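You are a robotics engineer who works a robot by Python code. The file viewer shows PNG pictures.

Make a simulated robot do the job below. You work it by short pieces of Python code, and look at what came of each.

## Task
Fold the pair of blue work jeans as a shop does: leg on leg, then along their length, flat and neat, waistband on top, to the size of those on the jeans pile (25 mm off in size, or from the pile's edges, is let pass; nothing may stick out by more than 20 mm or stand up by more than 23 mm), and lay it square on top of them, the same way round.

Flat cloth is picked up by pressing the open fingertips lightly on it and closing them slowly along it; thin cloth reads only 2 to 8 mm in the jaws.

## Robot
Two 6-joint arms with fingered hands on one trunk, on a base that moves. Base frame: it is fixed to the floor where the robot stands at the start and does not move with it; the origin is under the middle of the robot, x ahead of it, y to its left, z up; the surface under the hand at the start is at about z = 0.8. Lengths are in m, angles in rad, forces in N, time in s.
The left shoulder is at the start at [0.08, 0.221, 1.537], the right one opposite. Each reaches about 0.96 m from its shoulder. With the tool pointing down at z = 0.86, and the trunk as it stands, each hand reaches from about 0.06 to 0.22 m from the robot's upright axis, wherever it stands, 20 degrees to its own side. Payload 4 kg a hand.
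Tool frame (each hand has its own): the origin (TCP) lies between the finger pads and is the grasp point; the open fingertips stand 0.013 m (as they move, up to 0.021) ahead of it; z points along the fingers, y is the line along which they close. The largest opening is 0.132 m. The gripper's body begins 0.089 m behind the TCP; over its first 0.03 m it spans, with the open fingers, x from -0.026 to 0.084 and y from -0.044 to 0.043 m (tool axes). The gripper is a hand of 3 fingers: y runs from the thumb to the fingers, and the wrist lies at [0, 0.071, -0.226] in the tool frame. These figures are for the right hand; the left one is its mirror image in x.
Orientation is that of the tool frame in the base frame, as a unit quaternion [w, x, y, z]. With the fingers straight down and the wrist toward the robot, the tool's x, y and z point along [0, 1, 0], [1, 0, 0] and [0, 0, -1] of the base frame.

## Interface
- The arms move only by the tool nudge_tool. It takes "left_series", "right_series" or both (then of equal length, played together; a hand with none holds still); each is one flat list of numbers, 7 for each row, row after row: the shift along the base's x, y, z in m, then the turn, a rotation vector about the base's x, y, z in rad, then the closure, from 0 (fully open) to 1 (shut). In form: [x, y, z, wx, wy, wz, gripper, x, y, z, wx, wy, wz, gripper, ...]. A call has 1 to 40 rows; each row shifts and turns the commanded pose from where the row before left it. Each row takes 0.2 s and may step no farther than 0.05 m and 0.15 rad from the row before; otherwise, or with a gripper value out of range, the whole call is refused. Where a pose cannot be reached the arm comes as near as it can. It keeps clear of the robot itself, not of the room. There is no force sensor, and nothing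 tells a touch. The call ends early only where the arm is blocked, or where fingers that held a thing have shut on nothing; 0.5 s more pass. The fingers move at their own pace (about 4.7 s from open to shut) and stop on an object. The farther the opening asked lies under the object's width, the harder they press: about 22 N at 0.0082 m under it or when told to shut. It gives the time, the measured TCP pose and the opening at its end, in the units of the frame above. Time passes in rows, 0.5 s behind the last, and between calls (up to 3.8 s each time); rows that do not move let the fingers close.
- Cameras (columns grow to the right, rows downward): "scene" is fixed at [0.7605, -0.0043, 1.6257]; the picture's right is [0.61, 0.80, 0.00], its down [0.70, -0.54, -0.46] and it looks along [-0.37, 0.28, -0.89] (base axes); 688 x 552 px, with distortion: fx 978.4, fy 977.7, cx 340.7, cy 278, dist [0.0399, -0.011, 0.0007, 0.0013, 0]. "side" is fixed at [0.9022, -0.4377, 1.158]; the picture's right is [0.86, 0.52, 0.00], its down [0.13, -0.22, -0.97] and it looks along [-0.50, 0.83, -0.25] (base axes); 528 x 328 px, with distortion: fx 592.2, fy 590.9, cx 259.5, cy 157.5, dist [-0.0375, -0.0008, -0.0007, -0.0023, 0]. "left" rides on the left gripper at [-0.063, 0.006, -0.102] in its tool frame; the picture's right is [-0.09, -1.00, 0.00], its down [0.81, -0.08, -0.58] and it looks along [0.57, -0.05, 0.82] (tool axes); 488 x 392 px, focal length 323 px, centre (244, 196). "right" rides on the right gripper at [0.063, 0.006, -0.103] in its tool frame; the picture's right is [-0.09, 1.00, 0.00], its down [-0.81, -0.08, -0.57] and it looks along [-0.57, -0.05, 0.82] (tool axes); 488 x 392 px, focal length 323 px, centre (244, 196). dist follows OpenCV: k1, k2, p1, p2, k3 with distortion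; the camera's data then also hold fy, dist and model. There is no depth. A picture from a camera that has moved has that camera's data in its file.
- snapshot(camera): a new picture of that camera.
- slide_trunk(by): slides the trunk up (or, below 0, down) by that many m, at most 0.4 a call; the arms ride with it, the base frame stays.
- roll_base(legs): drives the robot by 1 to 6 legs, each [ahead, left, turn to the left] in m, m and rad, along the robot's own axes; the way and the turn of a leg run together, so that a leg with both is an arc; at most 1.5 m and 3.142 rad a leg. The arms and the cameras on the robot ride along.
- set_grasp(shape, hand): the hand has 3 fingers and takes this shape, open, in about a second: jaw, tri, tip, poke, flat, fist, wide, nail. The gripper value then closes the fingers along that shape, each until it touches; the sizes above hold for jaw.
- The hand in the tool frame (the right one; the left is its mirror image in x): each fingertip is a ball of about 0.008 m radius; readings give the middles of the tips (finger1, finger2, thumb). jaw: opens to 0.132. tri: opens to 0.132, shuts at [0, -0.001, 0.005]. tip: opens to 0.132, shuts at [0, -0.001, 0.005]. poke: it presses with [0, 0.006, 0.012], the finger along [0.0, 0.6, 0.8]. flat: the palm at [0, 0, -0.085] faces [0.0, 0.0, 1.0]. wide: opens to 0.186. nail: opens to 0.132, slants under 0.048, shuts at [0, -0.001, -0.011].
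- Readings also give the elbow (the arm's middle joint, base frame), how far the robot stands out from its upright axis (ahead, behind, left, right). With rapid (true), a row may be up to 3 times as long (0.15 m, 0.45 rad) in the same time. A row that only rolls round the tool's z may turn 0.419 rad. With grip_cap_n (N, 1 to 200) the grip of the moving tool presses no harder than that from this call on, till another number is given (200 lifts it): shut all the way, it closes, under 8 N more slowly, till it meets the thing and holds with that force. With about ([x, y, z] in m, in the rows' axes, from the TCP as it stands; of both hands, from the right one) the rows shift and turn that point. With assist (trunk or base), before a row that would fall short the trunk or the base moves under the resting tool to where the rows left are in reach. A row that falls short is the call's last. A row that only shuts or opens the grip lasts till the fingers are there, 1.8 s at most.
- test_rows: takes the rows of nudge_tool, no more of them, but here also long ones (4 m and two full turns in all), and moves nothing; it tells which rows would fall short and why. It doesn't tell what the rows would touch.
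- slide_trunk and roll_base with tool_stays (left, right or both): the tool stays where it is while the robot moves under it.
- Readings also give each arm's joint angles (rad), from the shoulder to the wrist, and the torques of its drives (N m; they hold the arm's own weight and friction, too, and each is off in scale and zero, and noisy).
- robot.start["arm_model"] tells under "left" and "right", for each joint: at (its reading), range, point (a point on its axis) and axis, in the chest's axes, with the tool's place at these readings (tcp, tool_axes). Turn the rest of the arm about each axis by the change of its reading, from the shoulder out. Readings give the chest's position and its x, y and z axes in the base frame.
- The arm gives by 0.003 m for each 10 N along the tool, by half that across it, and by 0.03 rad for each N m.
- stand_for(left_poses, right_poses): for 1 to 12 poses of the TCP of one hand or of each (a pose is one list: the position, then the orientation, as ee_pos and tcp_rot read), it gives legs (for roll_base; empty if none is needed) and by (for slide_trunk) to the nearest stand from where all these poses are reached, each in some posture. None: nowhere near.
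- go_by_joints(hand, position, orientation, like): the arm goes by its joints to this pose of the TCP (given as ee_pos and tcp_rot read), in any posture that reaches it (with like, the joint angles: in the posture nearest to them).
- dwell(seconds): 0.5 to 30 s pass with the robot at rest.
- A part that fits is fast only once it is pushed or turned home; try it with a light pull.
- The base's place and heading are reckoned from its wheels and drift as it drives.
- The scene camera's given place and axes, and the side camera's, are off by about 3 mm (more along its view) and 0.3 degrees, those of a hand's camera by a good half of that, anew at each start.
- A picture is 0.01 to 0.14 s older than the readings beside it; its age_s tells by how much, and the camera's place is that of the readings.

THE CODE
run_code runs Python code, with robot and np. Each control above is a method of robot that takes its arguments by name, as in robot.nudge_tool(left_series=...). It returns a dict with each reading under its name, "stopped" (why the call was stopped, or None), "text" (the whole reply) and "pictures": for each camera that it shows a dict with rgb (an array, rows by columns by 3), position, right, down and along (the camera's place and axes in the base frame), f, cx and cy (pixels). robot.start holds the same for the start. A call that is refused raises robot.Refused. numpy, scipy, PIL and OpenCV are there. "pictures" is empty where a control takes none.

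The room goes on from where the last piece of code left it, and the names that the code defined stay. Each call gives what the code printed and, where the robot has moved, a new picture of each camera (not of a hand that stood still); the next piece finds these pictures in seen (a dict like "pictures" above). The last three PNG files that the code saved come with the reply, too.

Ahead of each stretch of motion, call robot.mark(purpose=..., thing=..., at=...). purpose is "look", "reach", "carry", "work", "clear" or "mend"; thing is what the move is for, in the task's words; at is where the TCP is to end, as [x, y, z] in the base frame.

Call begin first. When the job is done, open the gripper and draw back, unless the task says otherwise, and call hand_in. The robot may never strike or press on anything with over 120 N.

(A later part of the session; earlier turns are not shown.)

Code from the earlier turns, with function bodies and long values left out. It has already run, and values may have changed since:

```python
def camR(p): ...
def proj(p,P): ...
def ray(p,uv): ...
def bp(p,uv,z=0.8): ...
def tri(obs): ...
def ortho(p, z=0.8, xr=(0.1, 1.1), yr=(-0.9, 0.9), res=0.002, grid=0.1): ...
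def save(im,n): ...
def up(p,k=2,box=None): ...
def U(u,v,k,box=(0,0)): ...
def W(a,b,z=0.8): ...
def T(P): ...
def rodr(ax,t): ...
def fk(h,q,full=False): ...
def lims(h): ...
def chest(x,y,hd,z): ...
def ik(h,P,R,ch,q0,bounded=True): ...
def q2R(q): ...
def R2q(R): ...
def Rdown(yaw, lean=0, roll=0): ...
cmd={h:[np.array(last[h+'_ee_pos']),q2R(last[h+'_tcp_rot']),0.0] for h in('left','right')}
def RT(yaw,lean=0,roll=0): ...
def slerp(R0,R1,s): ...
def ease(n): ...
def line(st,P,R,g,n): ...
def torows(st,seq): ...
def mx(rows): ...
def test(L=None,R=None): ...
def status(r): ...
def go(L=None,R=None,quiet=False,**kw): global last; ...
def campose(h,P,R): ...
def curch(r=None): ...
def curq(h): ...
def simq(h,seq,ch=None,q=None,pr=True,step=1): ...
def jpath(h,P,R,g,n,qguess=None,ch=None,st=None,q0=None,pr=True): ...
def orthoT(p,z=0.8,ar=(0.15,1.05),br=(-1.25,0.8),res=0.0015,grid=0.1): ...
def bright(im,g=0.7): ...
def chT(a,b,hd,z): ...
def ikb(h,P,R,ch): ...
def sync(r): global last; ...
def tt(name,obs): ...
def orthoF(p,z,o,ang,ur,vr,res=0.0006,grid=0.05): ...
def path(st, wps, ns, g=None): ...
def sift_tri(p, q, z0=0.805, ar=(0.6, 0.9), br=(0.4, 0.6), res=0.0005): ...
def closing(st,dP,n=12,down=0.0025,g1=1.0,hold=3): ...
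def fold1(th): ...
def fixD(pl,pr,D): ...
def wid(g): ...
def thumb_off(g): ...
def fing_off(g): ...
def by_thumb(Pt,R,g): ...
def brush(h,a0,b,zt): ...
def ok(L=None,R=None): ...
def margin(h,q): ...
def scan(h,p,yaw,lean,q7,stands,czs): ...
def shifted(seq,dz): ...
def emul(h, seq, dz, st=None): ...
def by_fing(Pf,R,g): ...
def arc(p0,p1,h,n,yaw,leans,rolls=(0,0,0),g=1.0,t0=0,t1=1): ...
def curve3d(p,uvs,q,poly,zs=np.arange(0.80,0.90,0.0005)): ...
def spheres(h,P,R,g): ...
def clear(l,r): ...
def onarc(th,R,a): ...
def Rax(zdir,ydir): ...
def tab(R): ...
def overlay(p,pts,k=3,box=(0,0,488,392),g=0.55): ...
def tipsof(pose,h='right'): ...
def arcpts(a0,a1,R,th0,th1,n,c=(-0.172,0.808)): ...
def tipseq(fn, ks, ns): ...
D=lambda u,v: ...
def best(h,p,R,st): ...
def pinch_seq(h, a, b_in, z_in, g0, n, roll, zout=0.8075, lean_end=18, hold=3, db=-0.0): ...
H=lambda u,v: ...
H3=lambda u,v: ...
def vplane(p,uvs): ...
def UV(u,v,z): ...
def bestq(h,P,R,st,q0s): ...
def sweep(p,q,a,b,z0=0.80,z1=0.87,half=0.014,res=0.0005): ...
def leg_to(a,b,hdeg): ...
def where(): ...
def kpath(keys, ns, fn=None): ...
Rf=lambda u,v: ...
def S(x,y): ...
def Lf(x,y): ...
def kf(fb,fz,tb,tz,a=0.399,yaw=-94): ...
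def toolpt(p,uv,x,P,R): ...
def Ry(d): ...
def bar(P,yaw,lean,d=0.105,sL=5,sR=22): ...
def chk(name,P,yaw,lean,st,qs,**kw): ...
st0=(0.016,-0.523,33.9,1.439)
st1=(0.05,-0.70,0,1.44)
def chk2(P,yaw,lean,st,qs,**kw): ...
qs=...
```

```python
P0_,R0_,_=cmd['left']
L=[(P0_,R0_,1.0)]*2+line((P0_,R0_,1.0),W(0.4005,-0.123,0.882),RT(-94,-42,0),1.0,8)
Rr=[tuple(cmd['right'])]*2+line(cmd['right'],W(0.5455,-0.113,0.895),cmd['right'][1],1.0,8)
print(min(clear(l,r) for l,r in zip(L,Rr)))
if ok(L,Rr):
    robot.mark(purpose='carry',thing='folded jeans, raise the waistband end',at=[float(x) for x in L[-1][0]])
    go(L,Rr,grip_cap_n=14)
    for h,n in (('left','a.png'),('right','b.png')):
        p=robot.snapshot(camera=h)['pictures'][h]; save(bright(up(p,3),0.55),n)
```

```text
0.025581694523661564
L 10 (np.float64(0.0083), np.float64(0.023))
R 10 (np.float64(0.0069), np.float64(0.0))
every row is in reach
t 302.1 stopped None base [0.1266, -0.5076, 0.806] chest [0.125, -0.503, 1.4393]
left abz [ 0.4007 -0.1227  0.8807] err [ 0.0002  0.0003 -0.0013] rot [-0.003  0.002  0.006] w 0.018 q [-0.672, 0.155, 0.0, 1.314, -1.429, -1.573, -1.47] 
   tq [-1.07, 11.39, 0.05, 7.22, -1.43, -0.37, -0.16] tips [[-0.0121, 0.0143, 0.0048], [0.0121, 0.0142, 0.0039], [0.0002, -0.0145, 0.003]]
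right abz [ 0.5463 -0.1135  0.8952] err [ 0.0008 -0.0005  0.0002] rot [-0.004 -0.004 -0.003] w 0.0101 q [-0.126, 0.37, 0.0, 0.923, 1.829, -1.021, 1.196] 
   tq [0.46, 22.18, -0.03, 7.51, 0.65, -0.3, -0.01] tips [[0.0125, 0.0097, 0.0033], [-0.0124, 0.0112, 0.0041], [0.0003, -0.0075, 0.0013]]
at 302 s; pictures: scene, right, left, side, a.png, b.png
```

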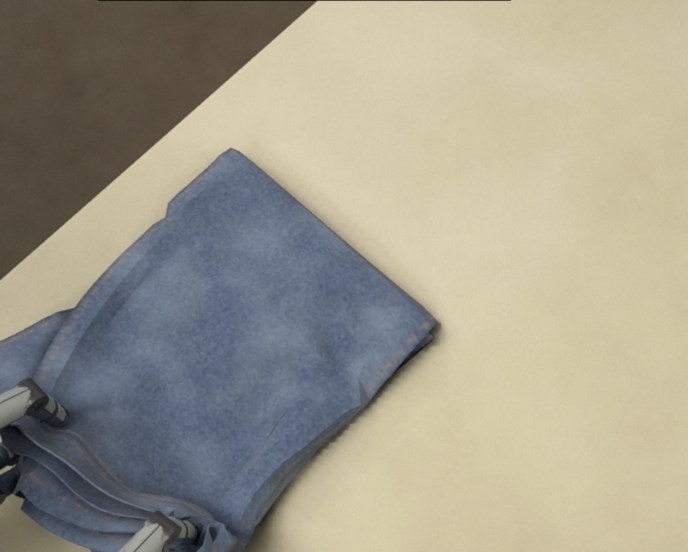

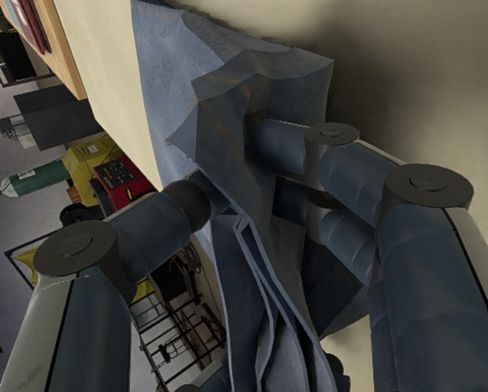

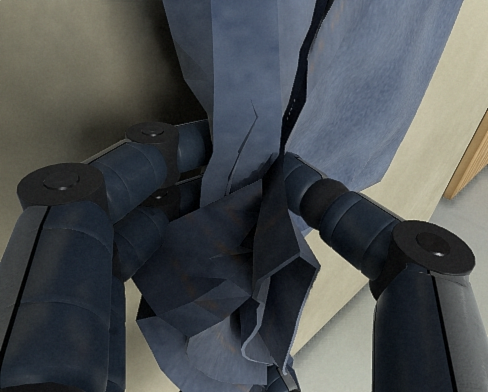

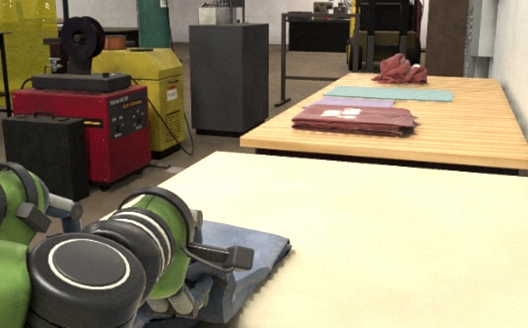

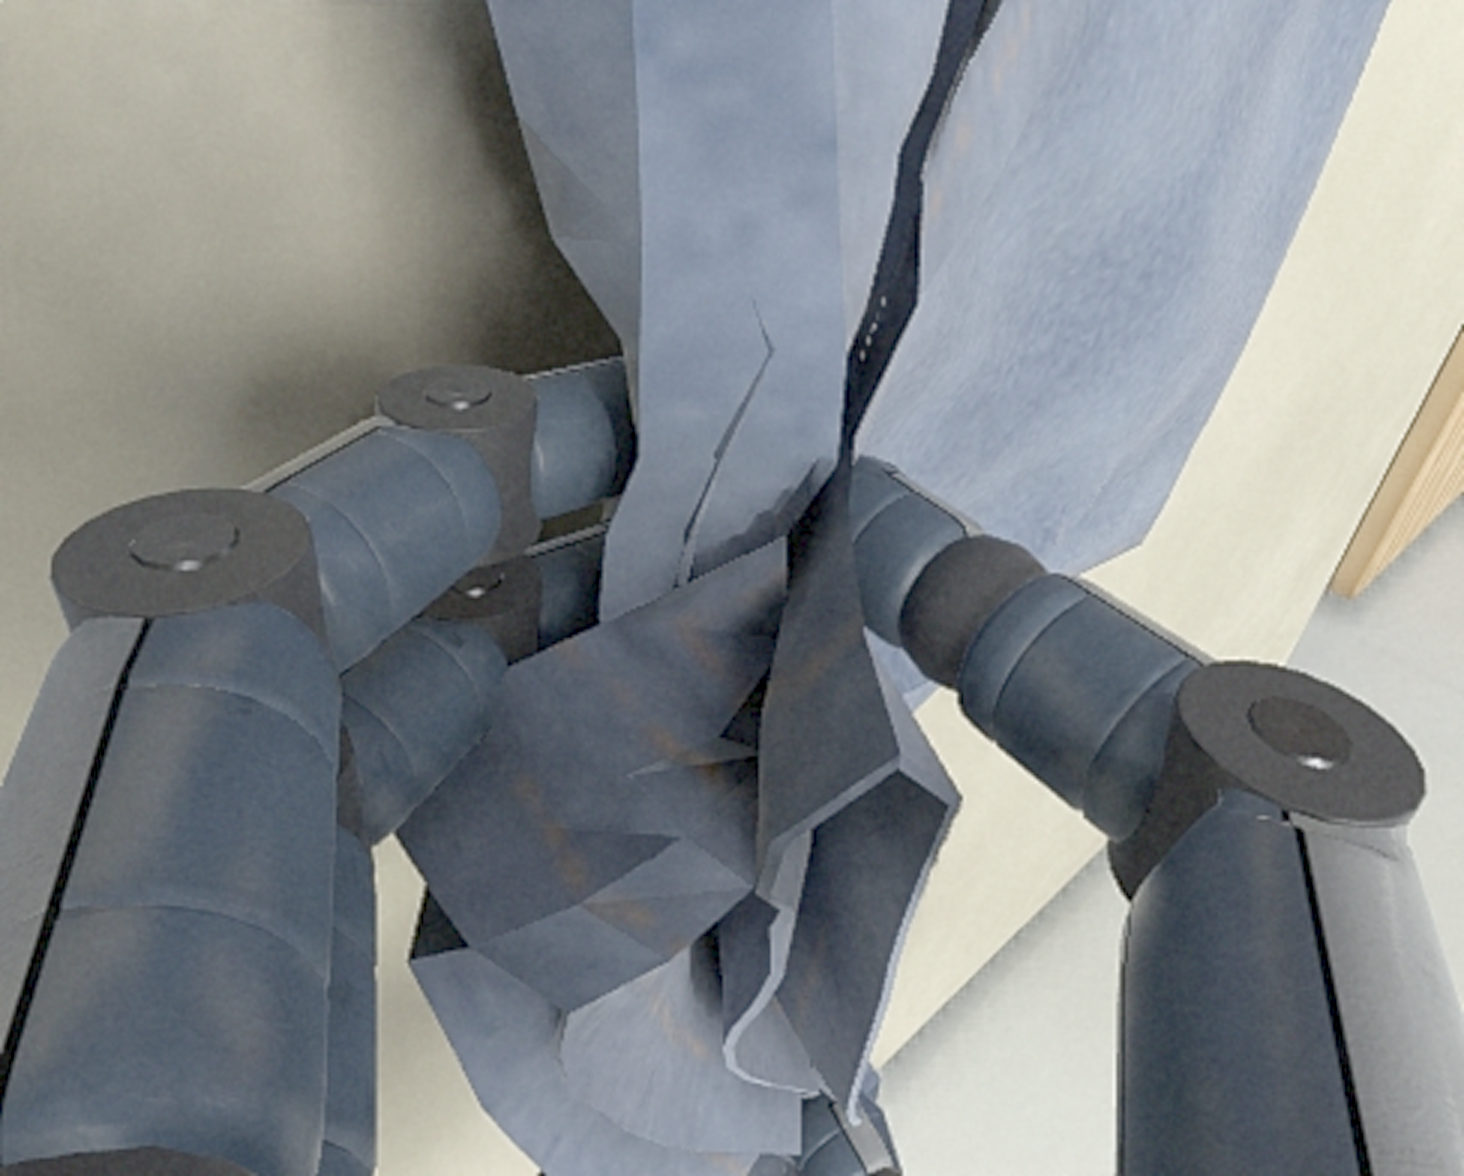

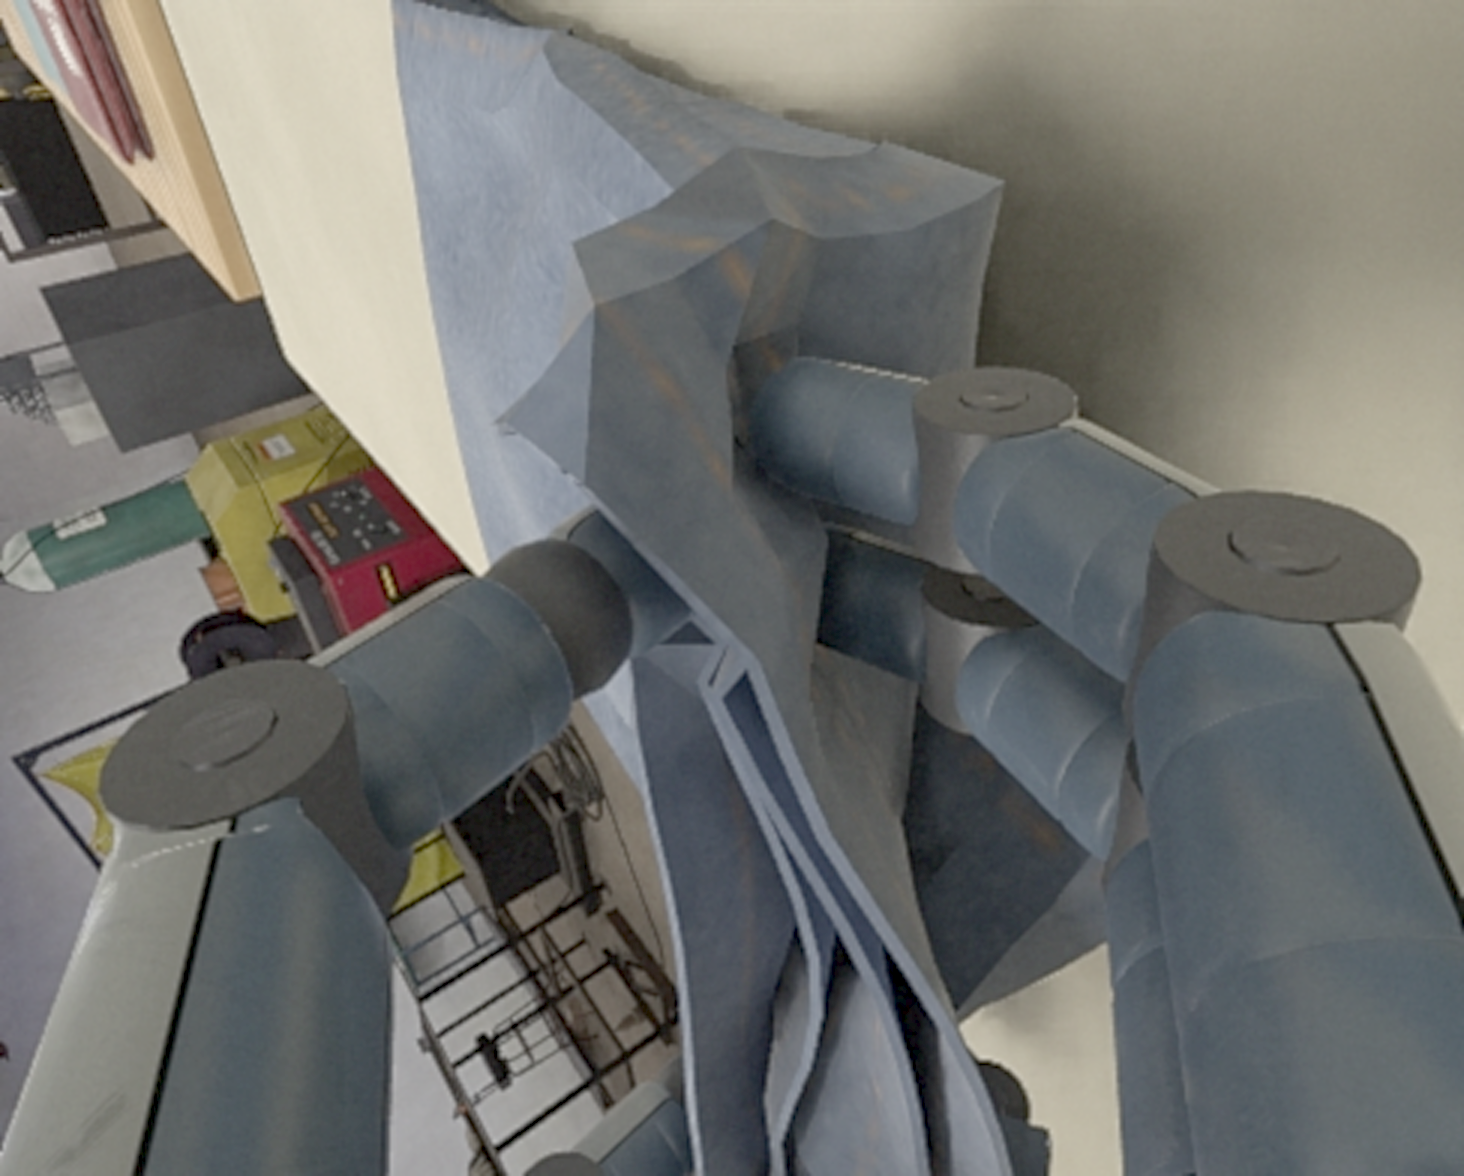

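```python
P61=dict(seen)
save(bright(up(P61['scene'],5,(0,340,280,552)),0.6),'a.png')
save(bright(up(P61['side'],6,(80,220,300,328)),0.6),'b.png')
r=P61['right']
pts=[(W(a,b,z),c) for a,b,z,c in [(0.51,-0.16,0.82,(255,0,0)),(0.51,-0.155,0.84,(0,255,0)),(0.51,-0.15,0.86,(255,255,0)),(0.47,-0.15,0.86,(255,255,0)),(0.47,-0.155,0.84,(0,255,0)),(0.43,-0.145,0.875,(0,255,255))]]
save(overlay(r,pts,4,(180,100,460,392),0.4),'c.png')
```

```text
at 302 s; pictures: a.png, b.png, c.png
```

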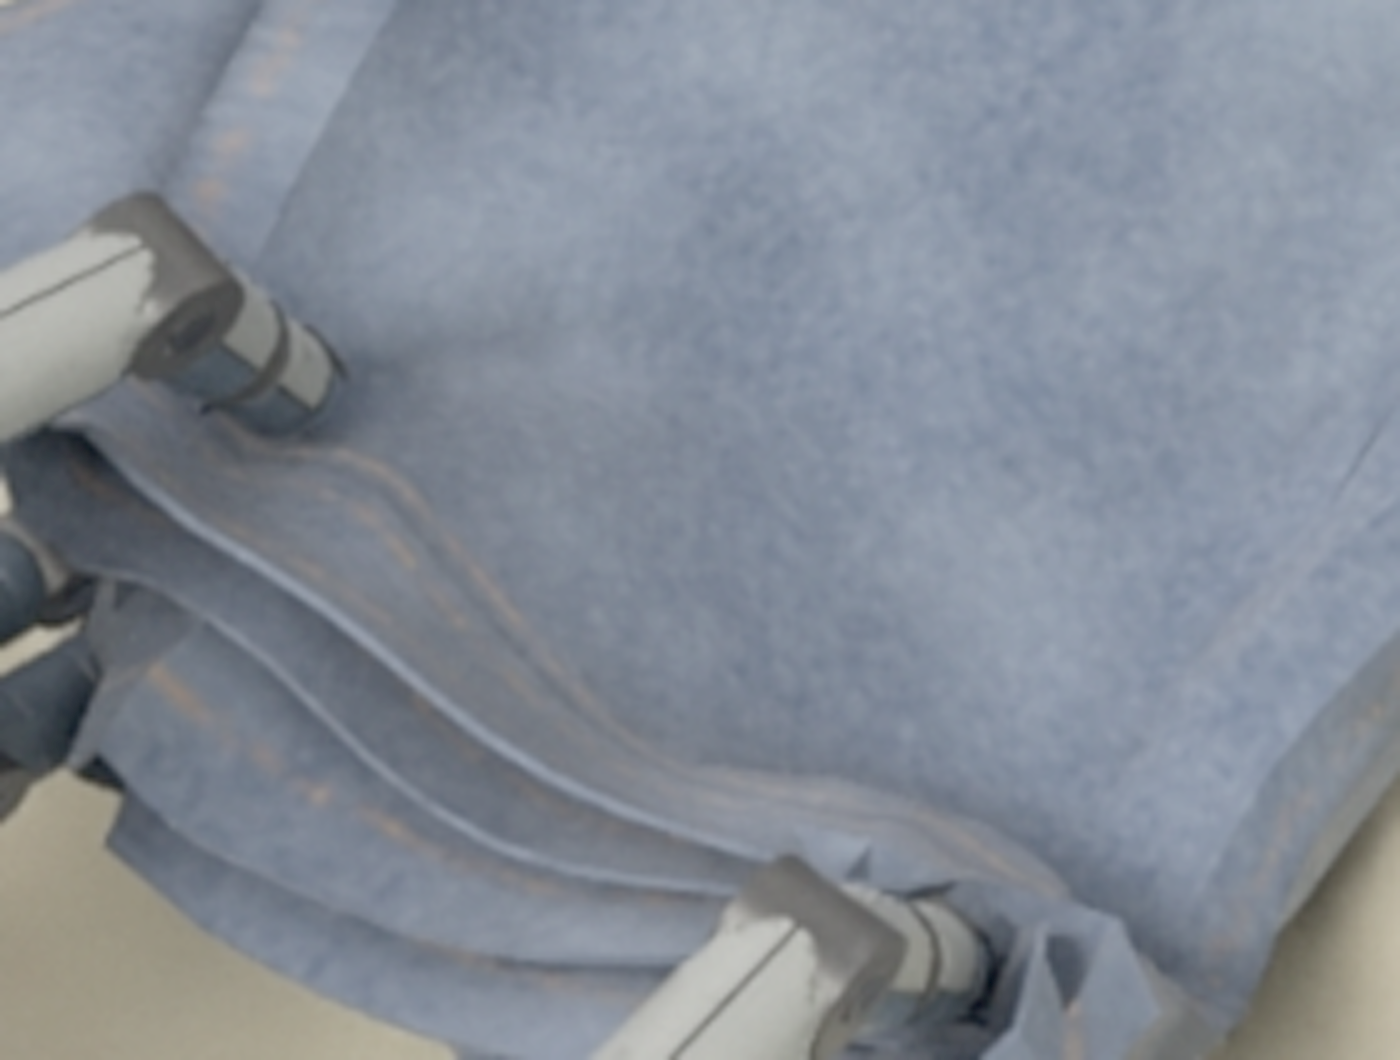

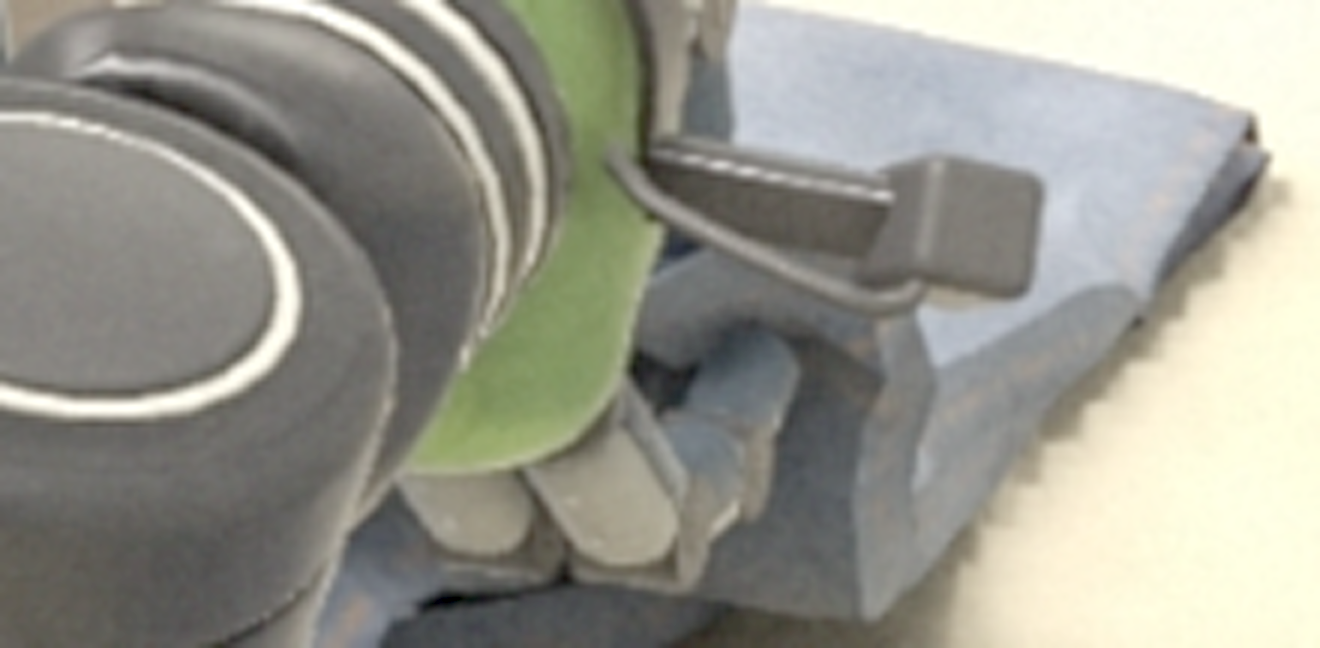

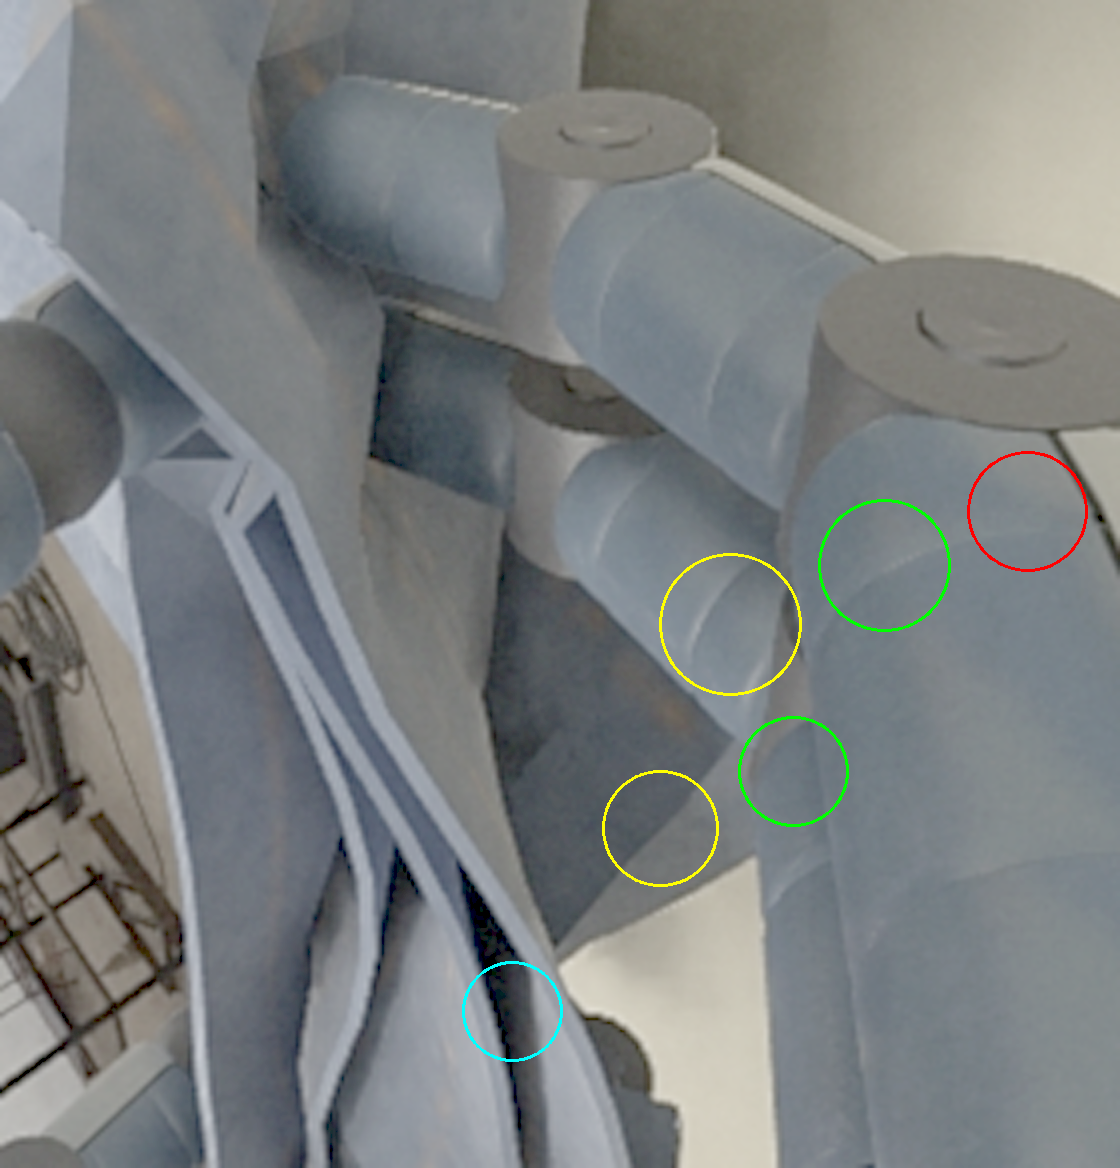

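```python
Rq=lambda yaw,lean,sp: RT(yaw,lean,0)@Ry(sp)
st=cmd['right']; f0=st[0]+st[1]@fing_off(0.92)
print(T(f0))
ks=[(f0,st[1],0.92),(W(0.545,-0.128,0.866),Rq(276,-55,-3),0.66),(W(0.540,-0.138,0.832),Rq(273,-56,-12),0.45),(W(0.528,-0.138,0.815),Rq(270,-56,-20),0.36)]
Rr=tipseq(by_fing,ks,[6,5,4])
L=line(cmd['left'],W(0.4005,-0.113,0.903),RT(-94,-45,0),1.0,15)
print(min(clear(l,r) for l,r in zip(L,Rr)), min(p[2]-r for x in Rr for p,r in spheres('right',*x)[:8]))
fin=by_fing(W(0.495,-0.112,0.813),Rq(270,-56,-22),0.36); print(clear(L[-1],fin), T(fin[0]), T(fin[0]+fin[1]@thumb_off(0.36)))
if ok(L,Rr):
    robot.mark(purpose='reach',thing='folded jeans, all layers at the hem fold',at=[float(x) for x in Rr[-1][0]])
    go(L,Rr)
    for h,n in (('left','a.png'),('right','b.png')):
        p=robot.snapshot(camera=h)['pictures'][h]; save(bright(up(p,3),0.55),n)
```

```text
[ 0.546  -0.1167  0.8813]
0.026534439635527183 0.7978218598587663
0.04160686117804464 [ 0.4969 -0.0878  0.8572] [ 0.4954 -0.0561  0.8975]
L 15 (np.float64(0.002), np.float64(0.004))
R 15 (np.float64(0.0057), np.float64(0.025))
right hand would fall short: row 13, 14, 15 (row 13: the arm is stretched; short by 0.004 m and 0.017 rad; the last pose is in reach with the trunk moved by -0.1 m; with assist the robot looks for a place from which the rows are in reach)
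right hand would fall short: row 13, 14, 15 (row 13: the arm is stretched; short by 0.004 m and 0.017 rad; the last pose is in reach with the trunk moved by -0.1 m; with assist the robot looks for a place from which the rows are in reach)
left fingertips at the last pose, as now bent (base frame): [[0.405, -0.035, 0.89], [0.428, -0.031, 0.89], [0.414, -0.013, 0.911]]
right fingertips at the last pose, as now bent (base frame): [[0.552, 0.004, 0.847], [0.532, -0.008, 0.851], [0.541, 0.006, 0.865]]
at 302 s; pictures: scene, side
```

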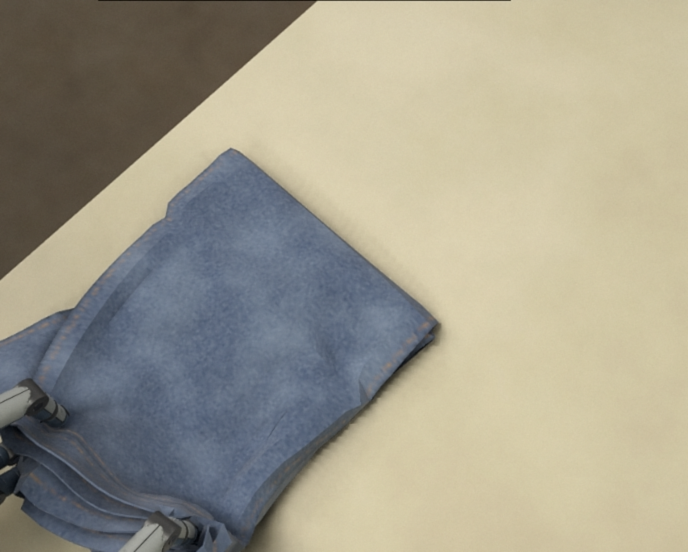

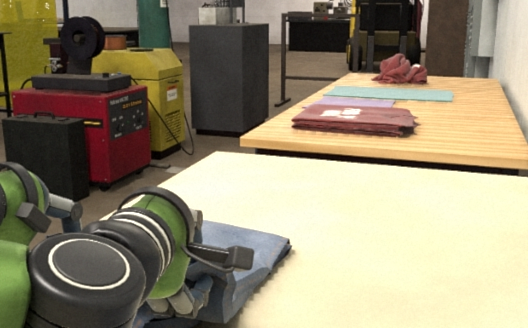

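```python
ks=[(f0,st[1],0.92),(W(0.544,-0.129,0.866),Rq(276,-54,-1),0.66),(W(0.536,-0.142,0.833),Rq(274,-54,-5),0.45),(W(0.520,-0.142,0.816),Rq(272,-54,-10),0.36)]
Rr=tipseq(by_fing,ks,[6,5,4])
fin=by_fing(W(0.495,-0.112,0.813),Rq(270,-54,-16),0.36); print(clear(L[-1],fin), T(fin[0]), T(fin[0]+fin[1]@thumb_off(0.36)))
fin2=(W(0.497,-0.105,0.895),Rq(270,-47,-18),0.85); print(clear(L[-1],fin2))
_=simq('right',Rr+[fin,fin2],step=3)
print(min(clear(l,r) for l,r in zip(L,Rr)))
ok(L+[L[-1]]*2,Rr+[fin,fin2])
```

```text
0.030351331984480538 [ 0.4964 -0.0864  0.8564] [ 0.4953 -0.0532  0.8956]
0.005957040123190101
0 [-0.13  0.38  0.9   1.83 -1.02  1.2 ] 0.0000
3 [-0.13  0.38  0.91  1.83 -1.02  1.2 ] 0.0000
6 [-0.12  0.38  0.89  1.84 -1.03  1.2 ] 0.0000
9 [-0.12  0.4   0.81  1.87 -1.06  1.16] 0.0000
12 [-0.12  0.43  0.72  1.89 -1.1   1.13] 0.0000
15 [-0.19  0.59  0.39  1.99 -1.16  1.04] 0.0000
16 [-0.17  0.41  0.92  1.68 -1.06  1.52] 0.0000
0.02494303619368299
L 17 (np.float64(0.002), np.float64(0.004))
R 17 (np.float64(0.0428), np.float64(0.127))
every row is in reach
at 302 s; pictures: scene, side
```

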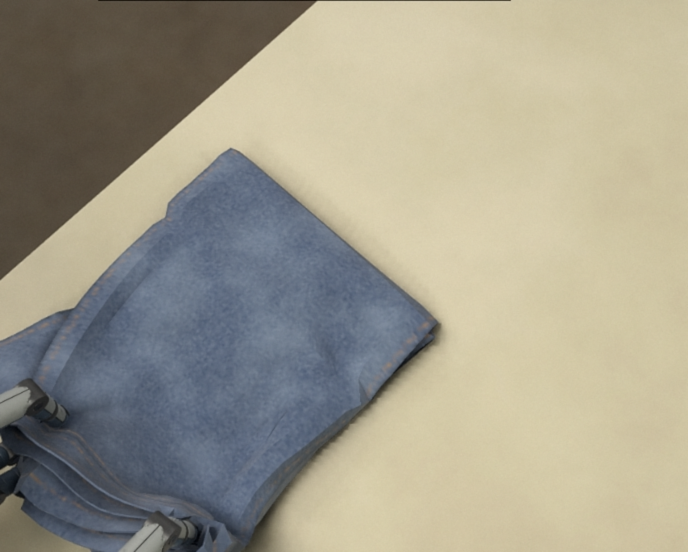

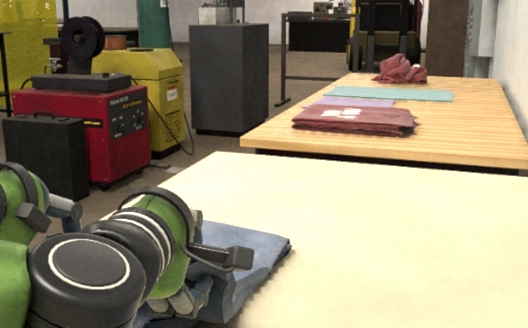

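```python
robot.mark(purpose='reach',thing='folded jeans, all layers at the hem fold',at=[float(x) for x in Rr[-1][0]])
go(L,Rr)
for h,n in (('left','a.png'),('right','b.png')):
    p=robot.snapshot(camera=h)['pictures'][h]; save(bright(up(p,3),0.55),n)
```

```text
t 306.2 stopped None base [0.1266, -0.5076, 0.806] chest [0.125, -0.5029, 1.4393]
left abz [ 0.4003 -0.1133  0.9022] err [-0.0002 -0.0003 -0.0008] rot [-0.006  0.003  0.004] w 0.0176 q [-0.663, 0.145, 0.0, 1.363, -1.48, -1.571, -1.508] 
   tq [-1.4, 11.1, -0.08, 7.41, -1.61, -0.45, -0.21] tips [[-0.0121, 0.0143, 0.0048], [0.0121, 0.0142, 0.0039], [0.0, -0.0138, 0.0041]]
right abz [ 0.5207 -0.1174  0.8598] err [ 0.0008 -0.001   0.0003] rot [ 0.    -0.002  0.002] w 0.0846 q [-0.129, 0.431, 0.0, 0.703, 1.901, -1.114, 1.131] 
   tq [0.15, 22.57, -1.04, 5.86, 0.58, -0.42, -0.05] tips [[0.0121, 0.0496, 0.0057], [-0.0119, 0.0497, 0.005], [-0.0006, -0.0511, 0.0048]]
at 306 s; pictures: scene, right, left, side, a.png, b.png
```

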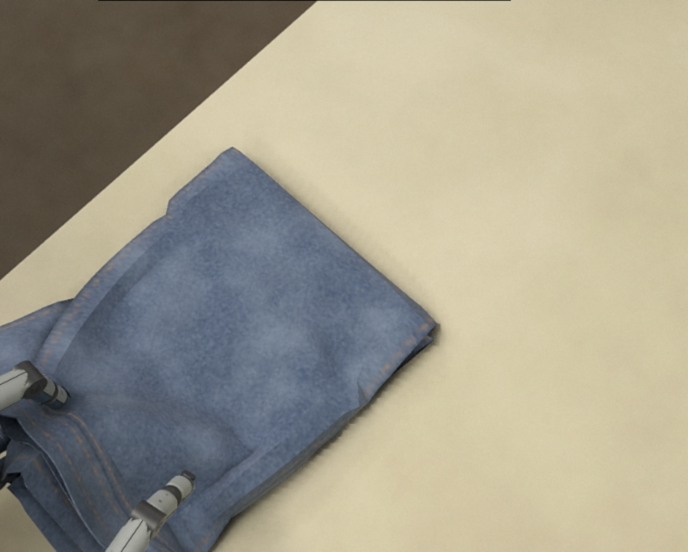

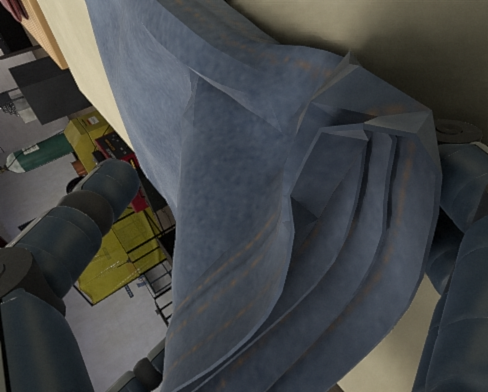

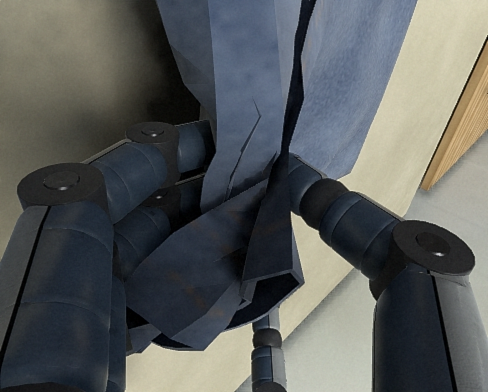

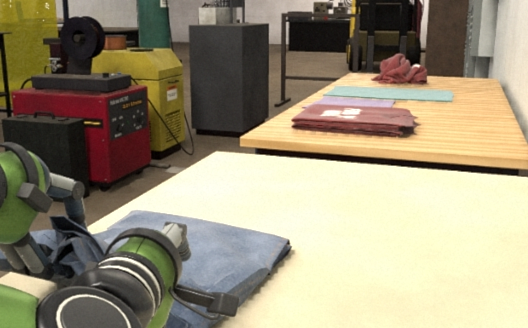

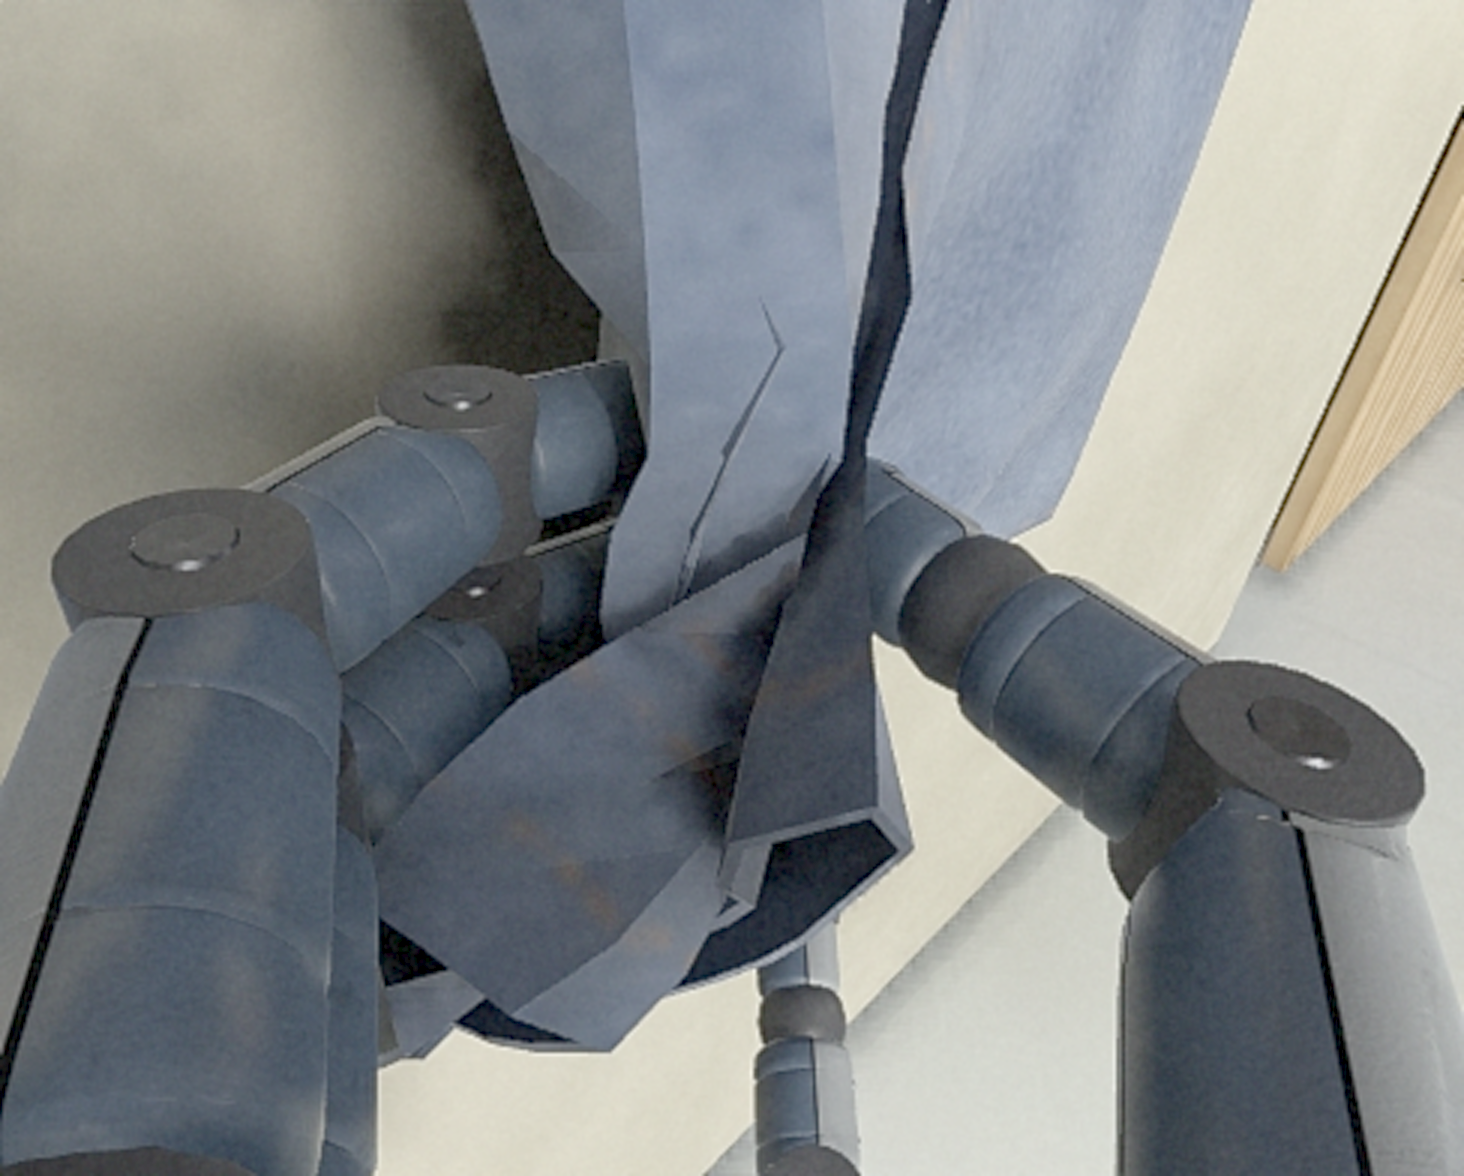

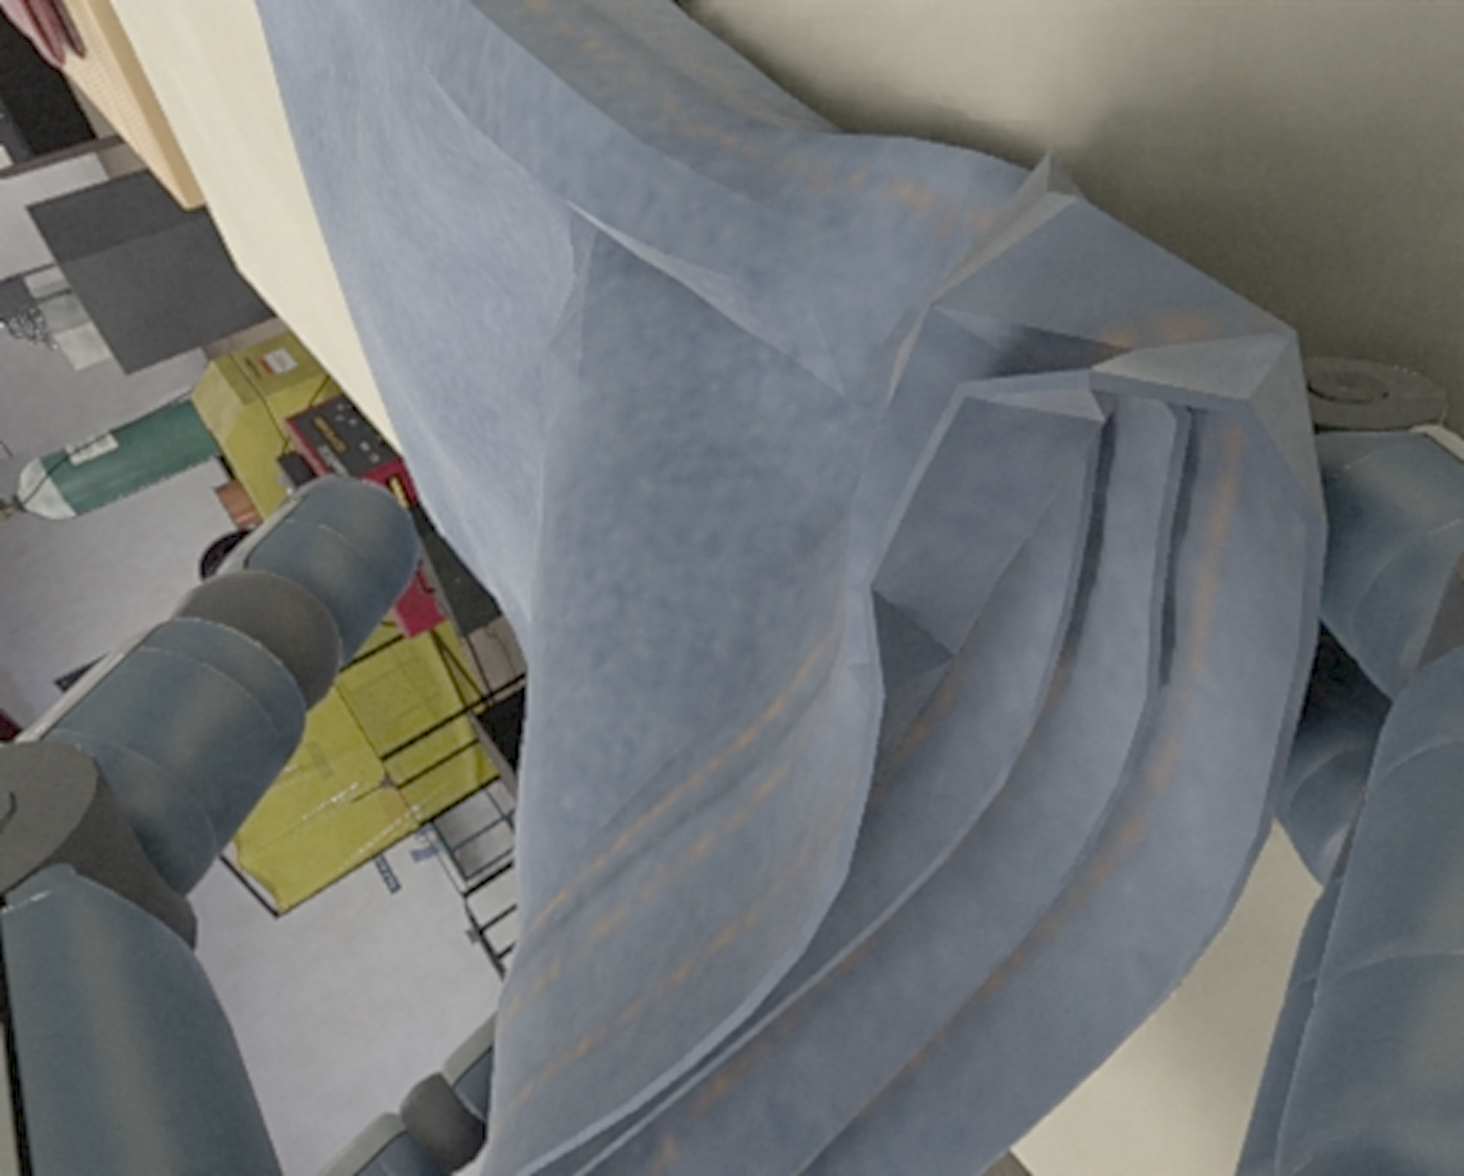

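```python
P62=dict(seen)
save(bright(up(P62['scene'],5,(0,340,280,552)),0.6),'a.png')
save(bright(up(P62['side'],6,(0,190,230,328)),0.6),'b.png')
s,r=P62['scene'],P62['right']
for a,b in [(0.45,-0.12),(0.48,-0.12),(0.48,-0.10),(0.50,-0.11),(0.50,-0.09),(0.53,-0.09),(0.53,-0.07),(0.50,-0.06),(0.55,-0.08)]:
    print(a,b,sweep(s,r,a,b,0.81,0.92,half=0.012))
```

```text
0.45 -0.12 (np.float64(0.852), 0.49)
0.48 -0.12 (np.float64(0.868), 0.35)
0.48 -0.1 (np.float64(0.884), 0.2)
0.5 -0.11 (np.float64(0.842), 0.35)
0.5 -0.09 (np.float64(0.89), 0.24)
0.53 -0.09 (np.float64(0.81), 0.32)
0.53 -0.07 (np.float64(0.829), 0.29)
0.5 -0.06 (np.float64(0.85), 0.29)
0.55 -0.08 (np.float64(0.839), 0.46)
at 306 s; pictures: a.png, b.png
```

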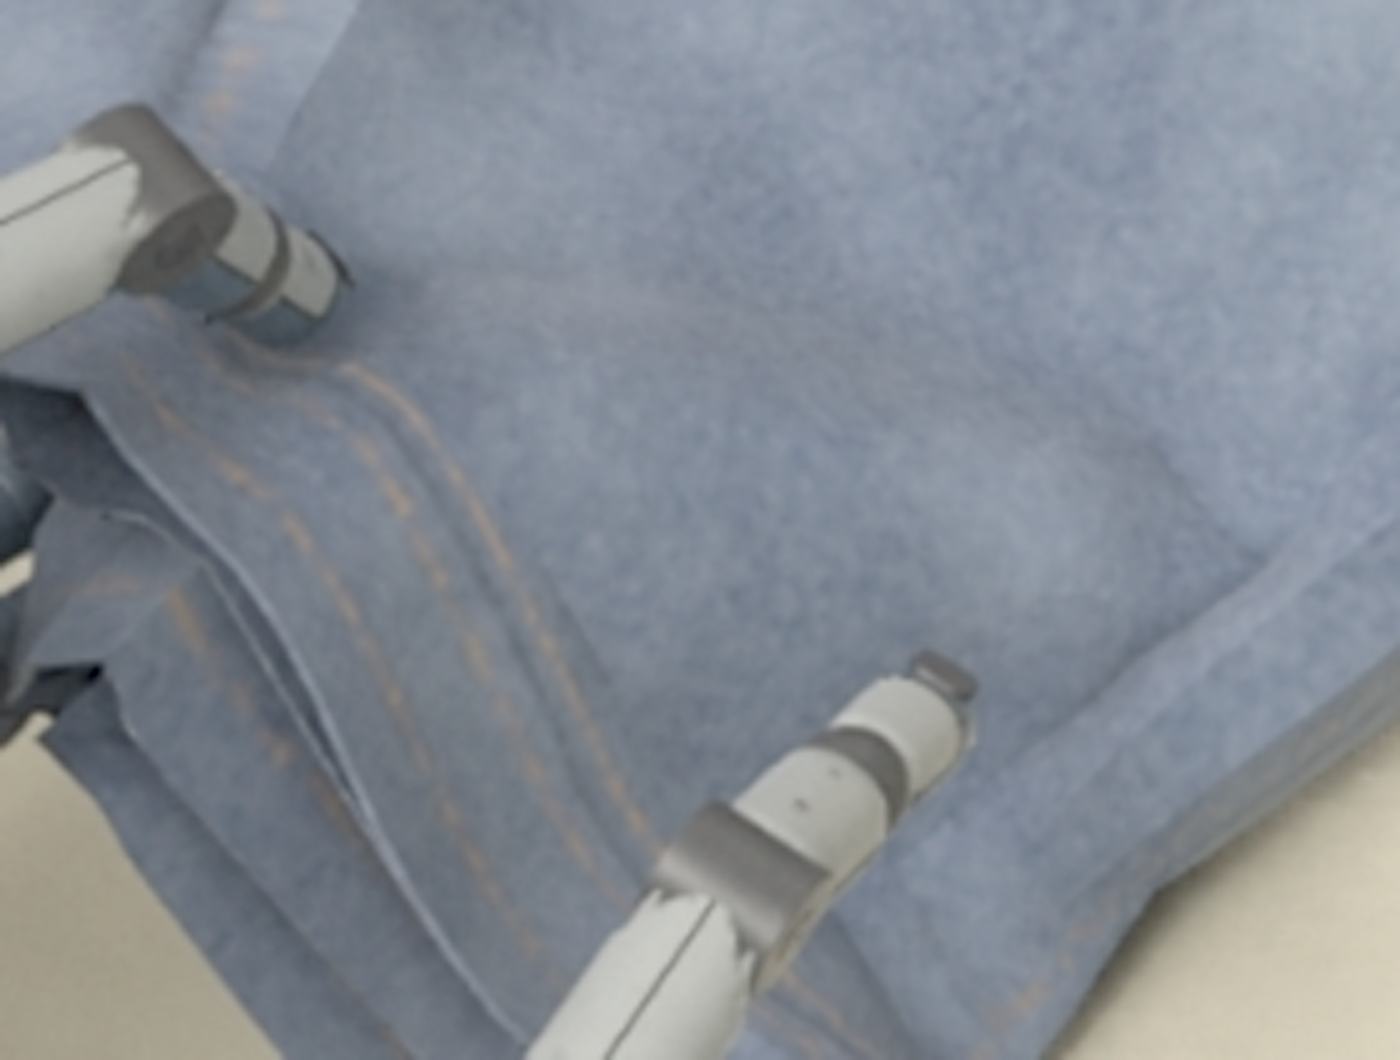

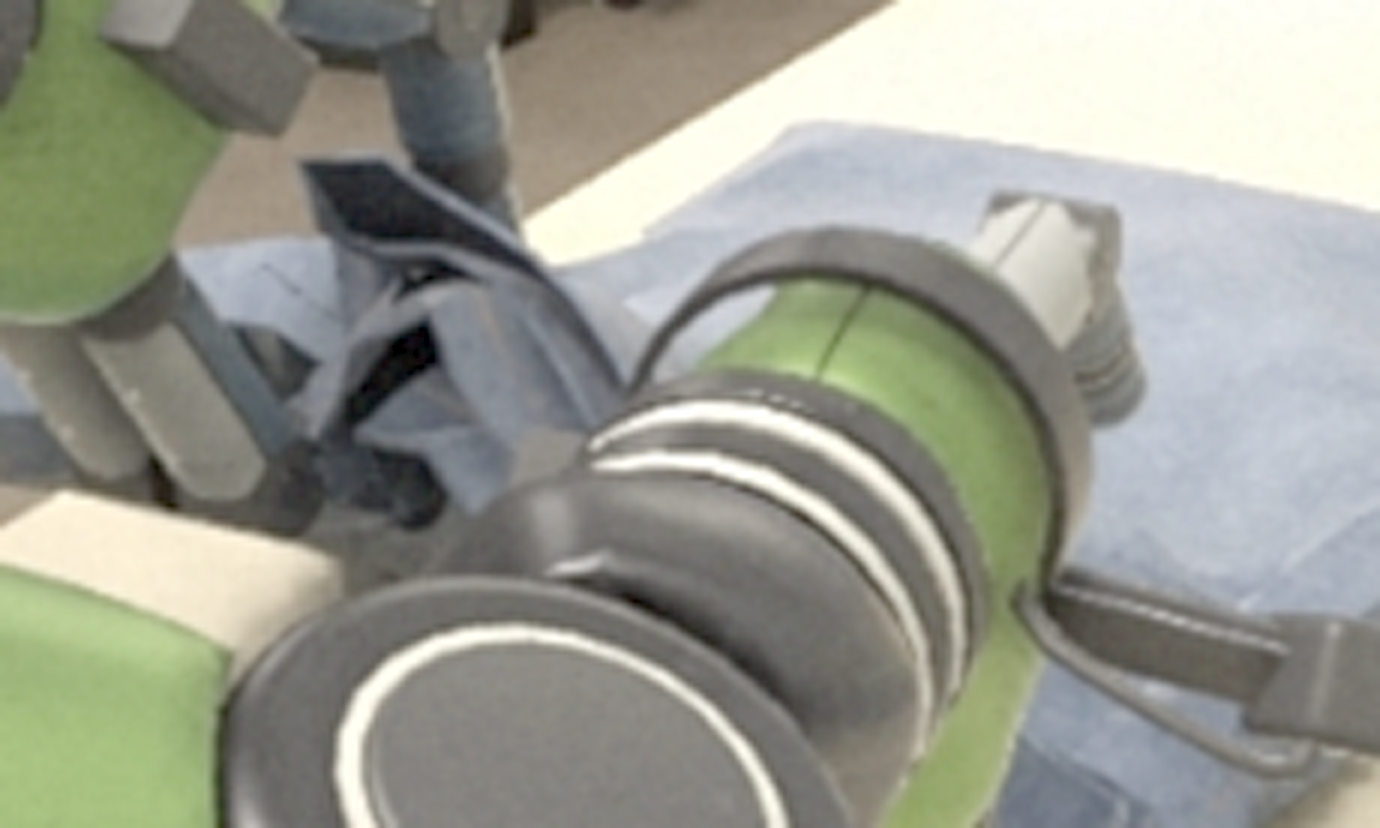

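```python
S5=lambda x,y:((x+.5)/5-.5,340+(y+.5)/5-.5)
def c3(p,ps,q,qs):
    # for points in p, find crossing of its ray with polyline in q
    qs=np.array(qs); out=[]
    for uv in ps:
        zs=np.arange(0.80,0.96,0.0005); X=np.array([bp(p,uv,z)[0] for z in zs]); U_=proj(q,X)
        best=None
        for i in range(len(qs)-1):
            d=qs[i+1]-qs[i]; t=np.clip(((U_-qs[i])@d)/(d@d),0,1); e=np.linalg.norm(U_-qs[i]-t[:,None]*d,axis=1); k=e.argmin()
            if best is None or e[k]<best[0]: best=(e[k],X[k])
        print(T(best[1]),round(best[0],1))
print('stitch'); c3(s,[S5(*x) for x in [(440,450),(490,530),(540,630),(590,740),(640,830),(790,970),(840,1025)]],r,[Lf(*x) for x in [(500,1000),(530,920),(600,850),(700,770),(780,710),(830,650),(850,520)]])
print('top edge'); c3(s,[S5(*x) for x in [(200,530),(290,650),(360,820),(450,970),(520,1035)]],r,[Lf(*x) for x in [(530,1165),(650,1095),(760,1010),(840,890),(880,700),(870,590)]])
print('inner edge'); c3(s,[S5(*x) for x in [(100,805),(170,920),(280,1055)]],r,[Lf(*x) for x in [(980,1176),(1015,1145),(1120,1045),(1225,925),(1275,820),(1320,600)]])
for z in (0.81,0.82,0.83,0.84): print(z,T(bp(r,Lf(1297,335),z)),T(bp(r,Lf(1050,155),z)))
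```

```text
stitch
[ 0.4345 -0.1044  0.905 ] 0.0
[ 0.4481 -0.1079  0.901 ] 0.1
[ 0.4626 -0.1132  0.8935] 0.1
[ 0.4771 -0.1194  0.883 ] 0.1
[ 0.4864 -0.1229  0.863 ] 0.0
[ 0.5141 -0.1219  0.8435] 0.1
[ 0.5273 -0.1231  0.8475] 18.0
top edge
[ 0.4125 -0.1362  0.897 ] 9.9
[ 0.4379 -0.1401  0.8985] 2.4
[ 0.4659 -0.1508  0.9   ] 7.8
[ 0.493  -0.1573  0.9015] 2.9
[ 0.5011 -0.1568  0.881 ] 0.2
inner edge
[ 0.3934 -0.1752  0.8025] 0.0
[ 0.4399 -0.1795  0.86  ] 1.9
[ 0.4716 -0.1821  0.869 ] 3.2
0.81 [[ 0.5433 -0.1533  0.81  ]] [[ 0.5519 -0.1188  0.81  ]]
0.82 [[ 0.5494 -0.1571  0.82  ]] [[ 0.5571 -0.1262  0.82  ]]
0.83 [[ 0.5555 -0.161   0.83  ]] [[ 0.5623 -0.1336  0.83  ]]
0.84 [[ 0.5616 -0.1649  0.84  ]] [[ 0.5675 -0.1411  0.84  ]]
at 306 s; pictures: none, as the robot has not moved
```

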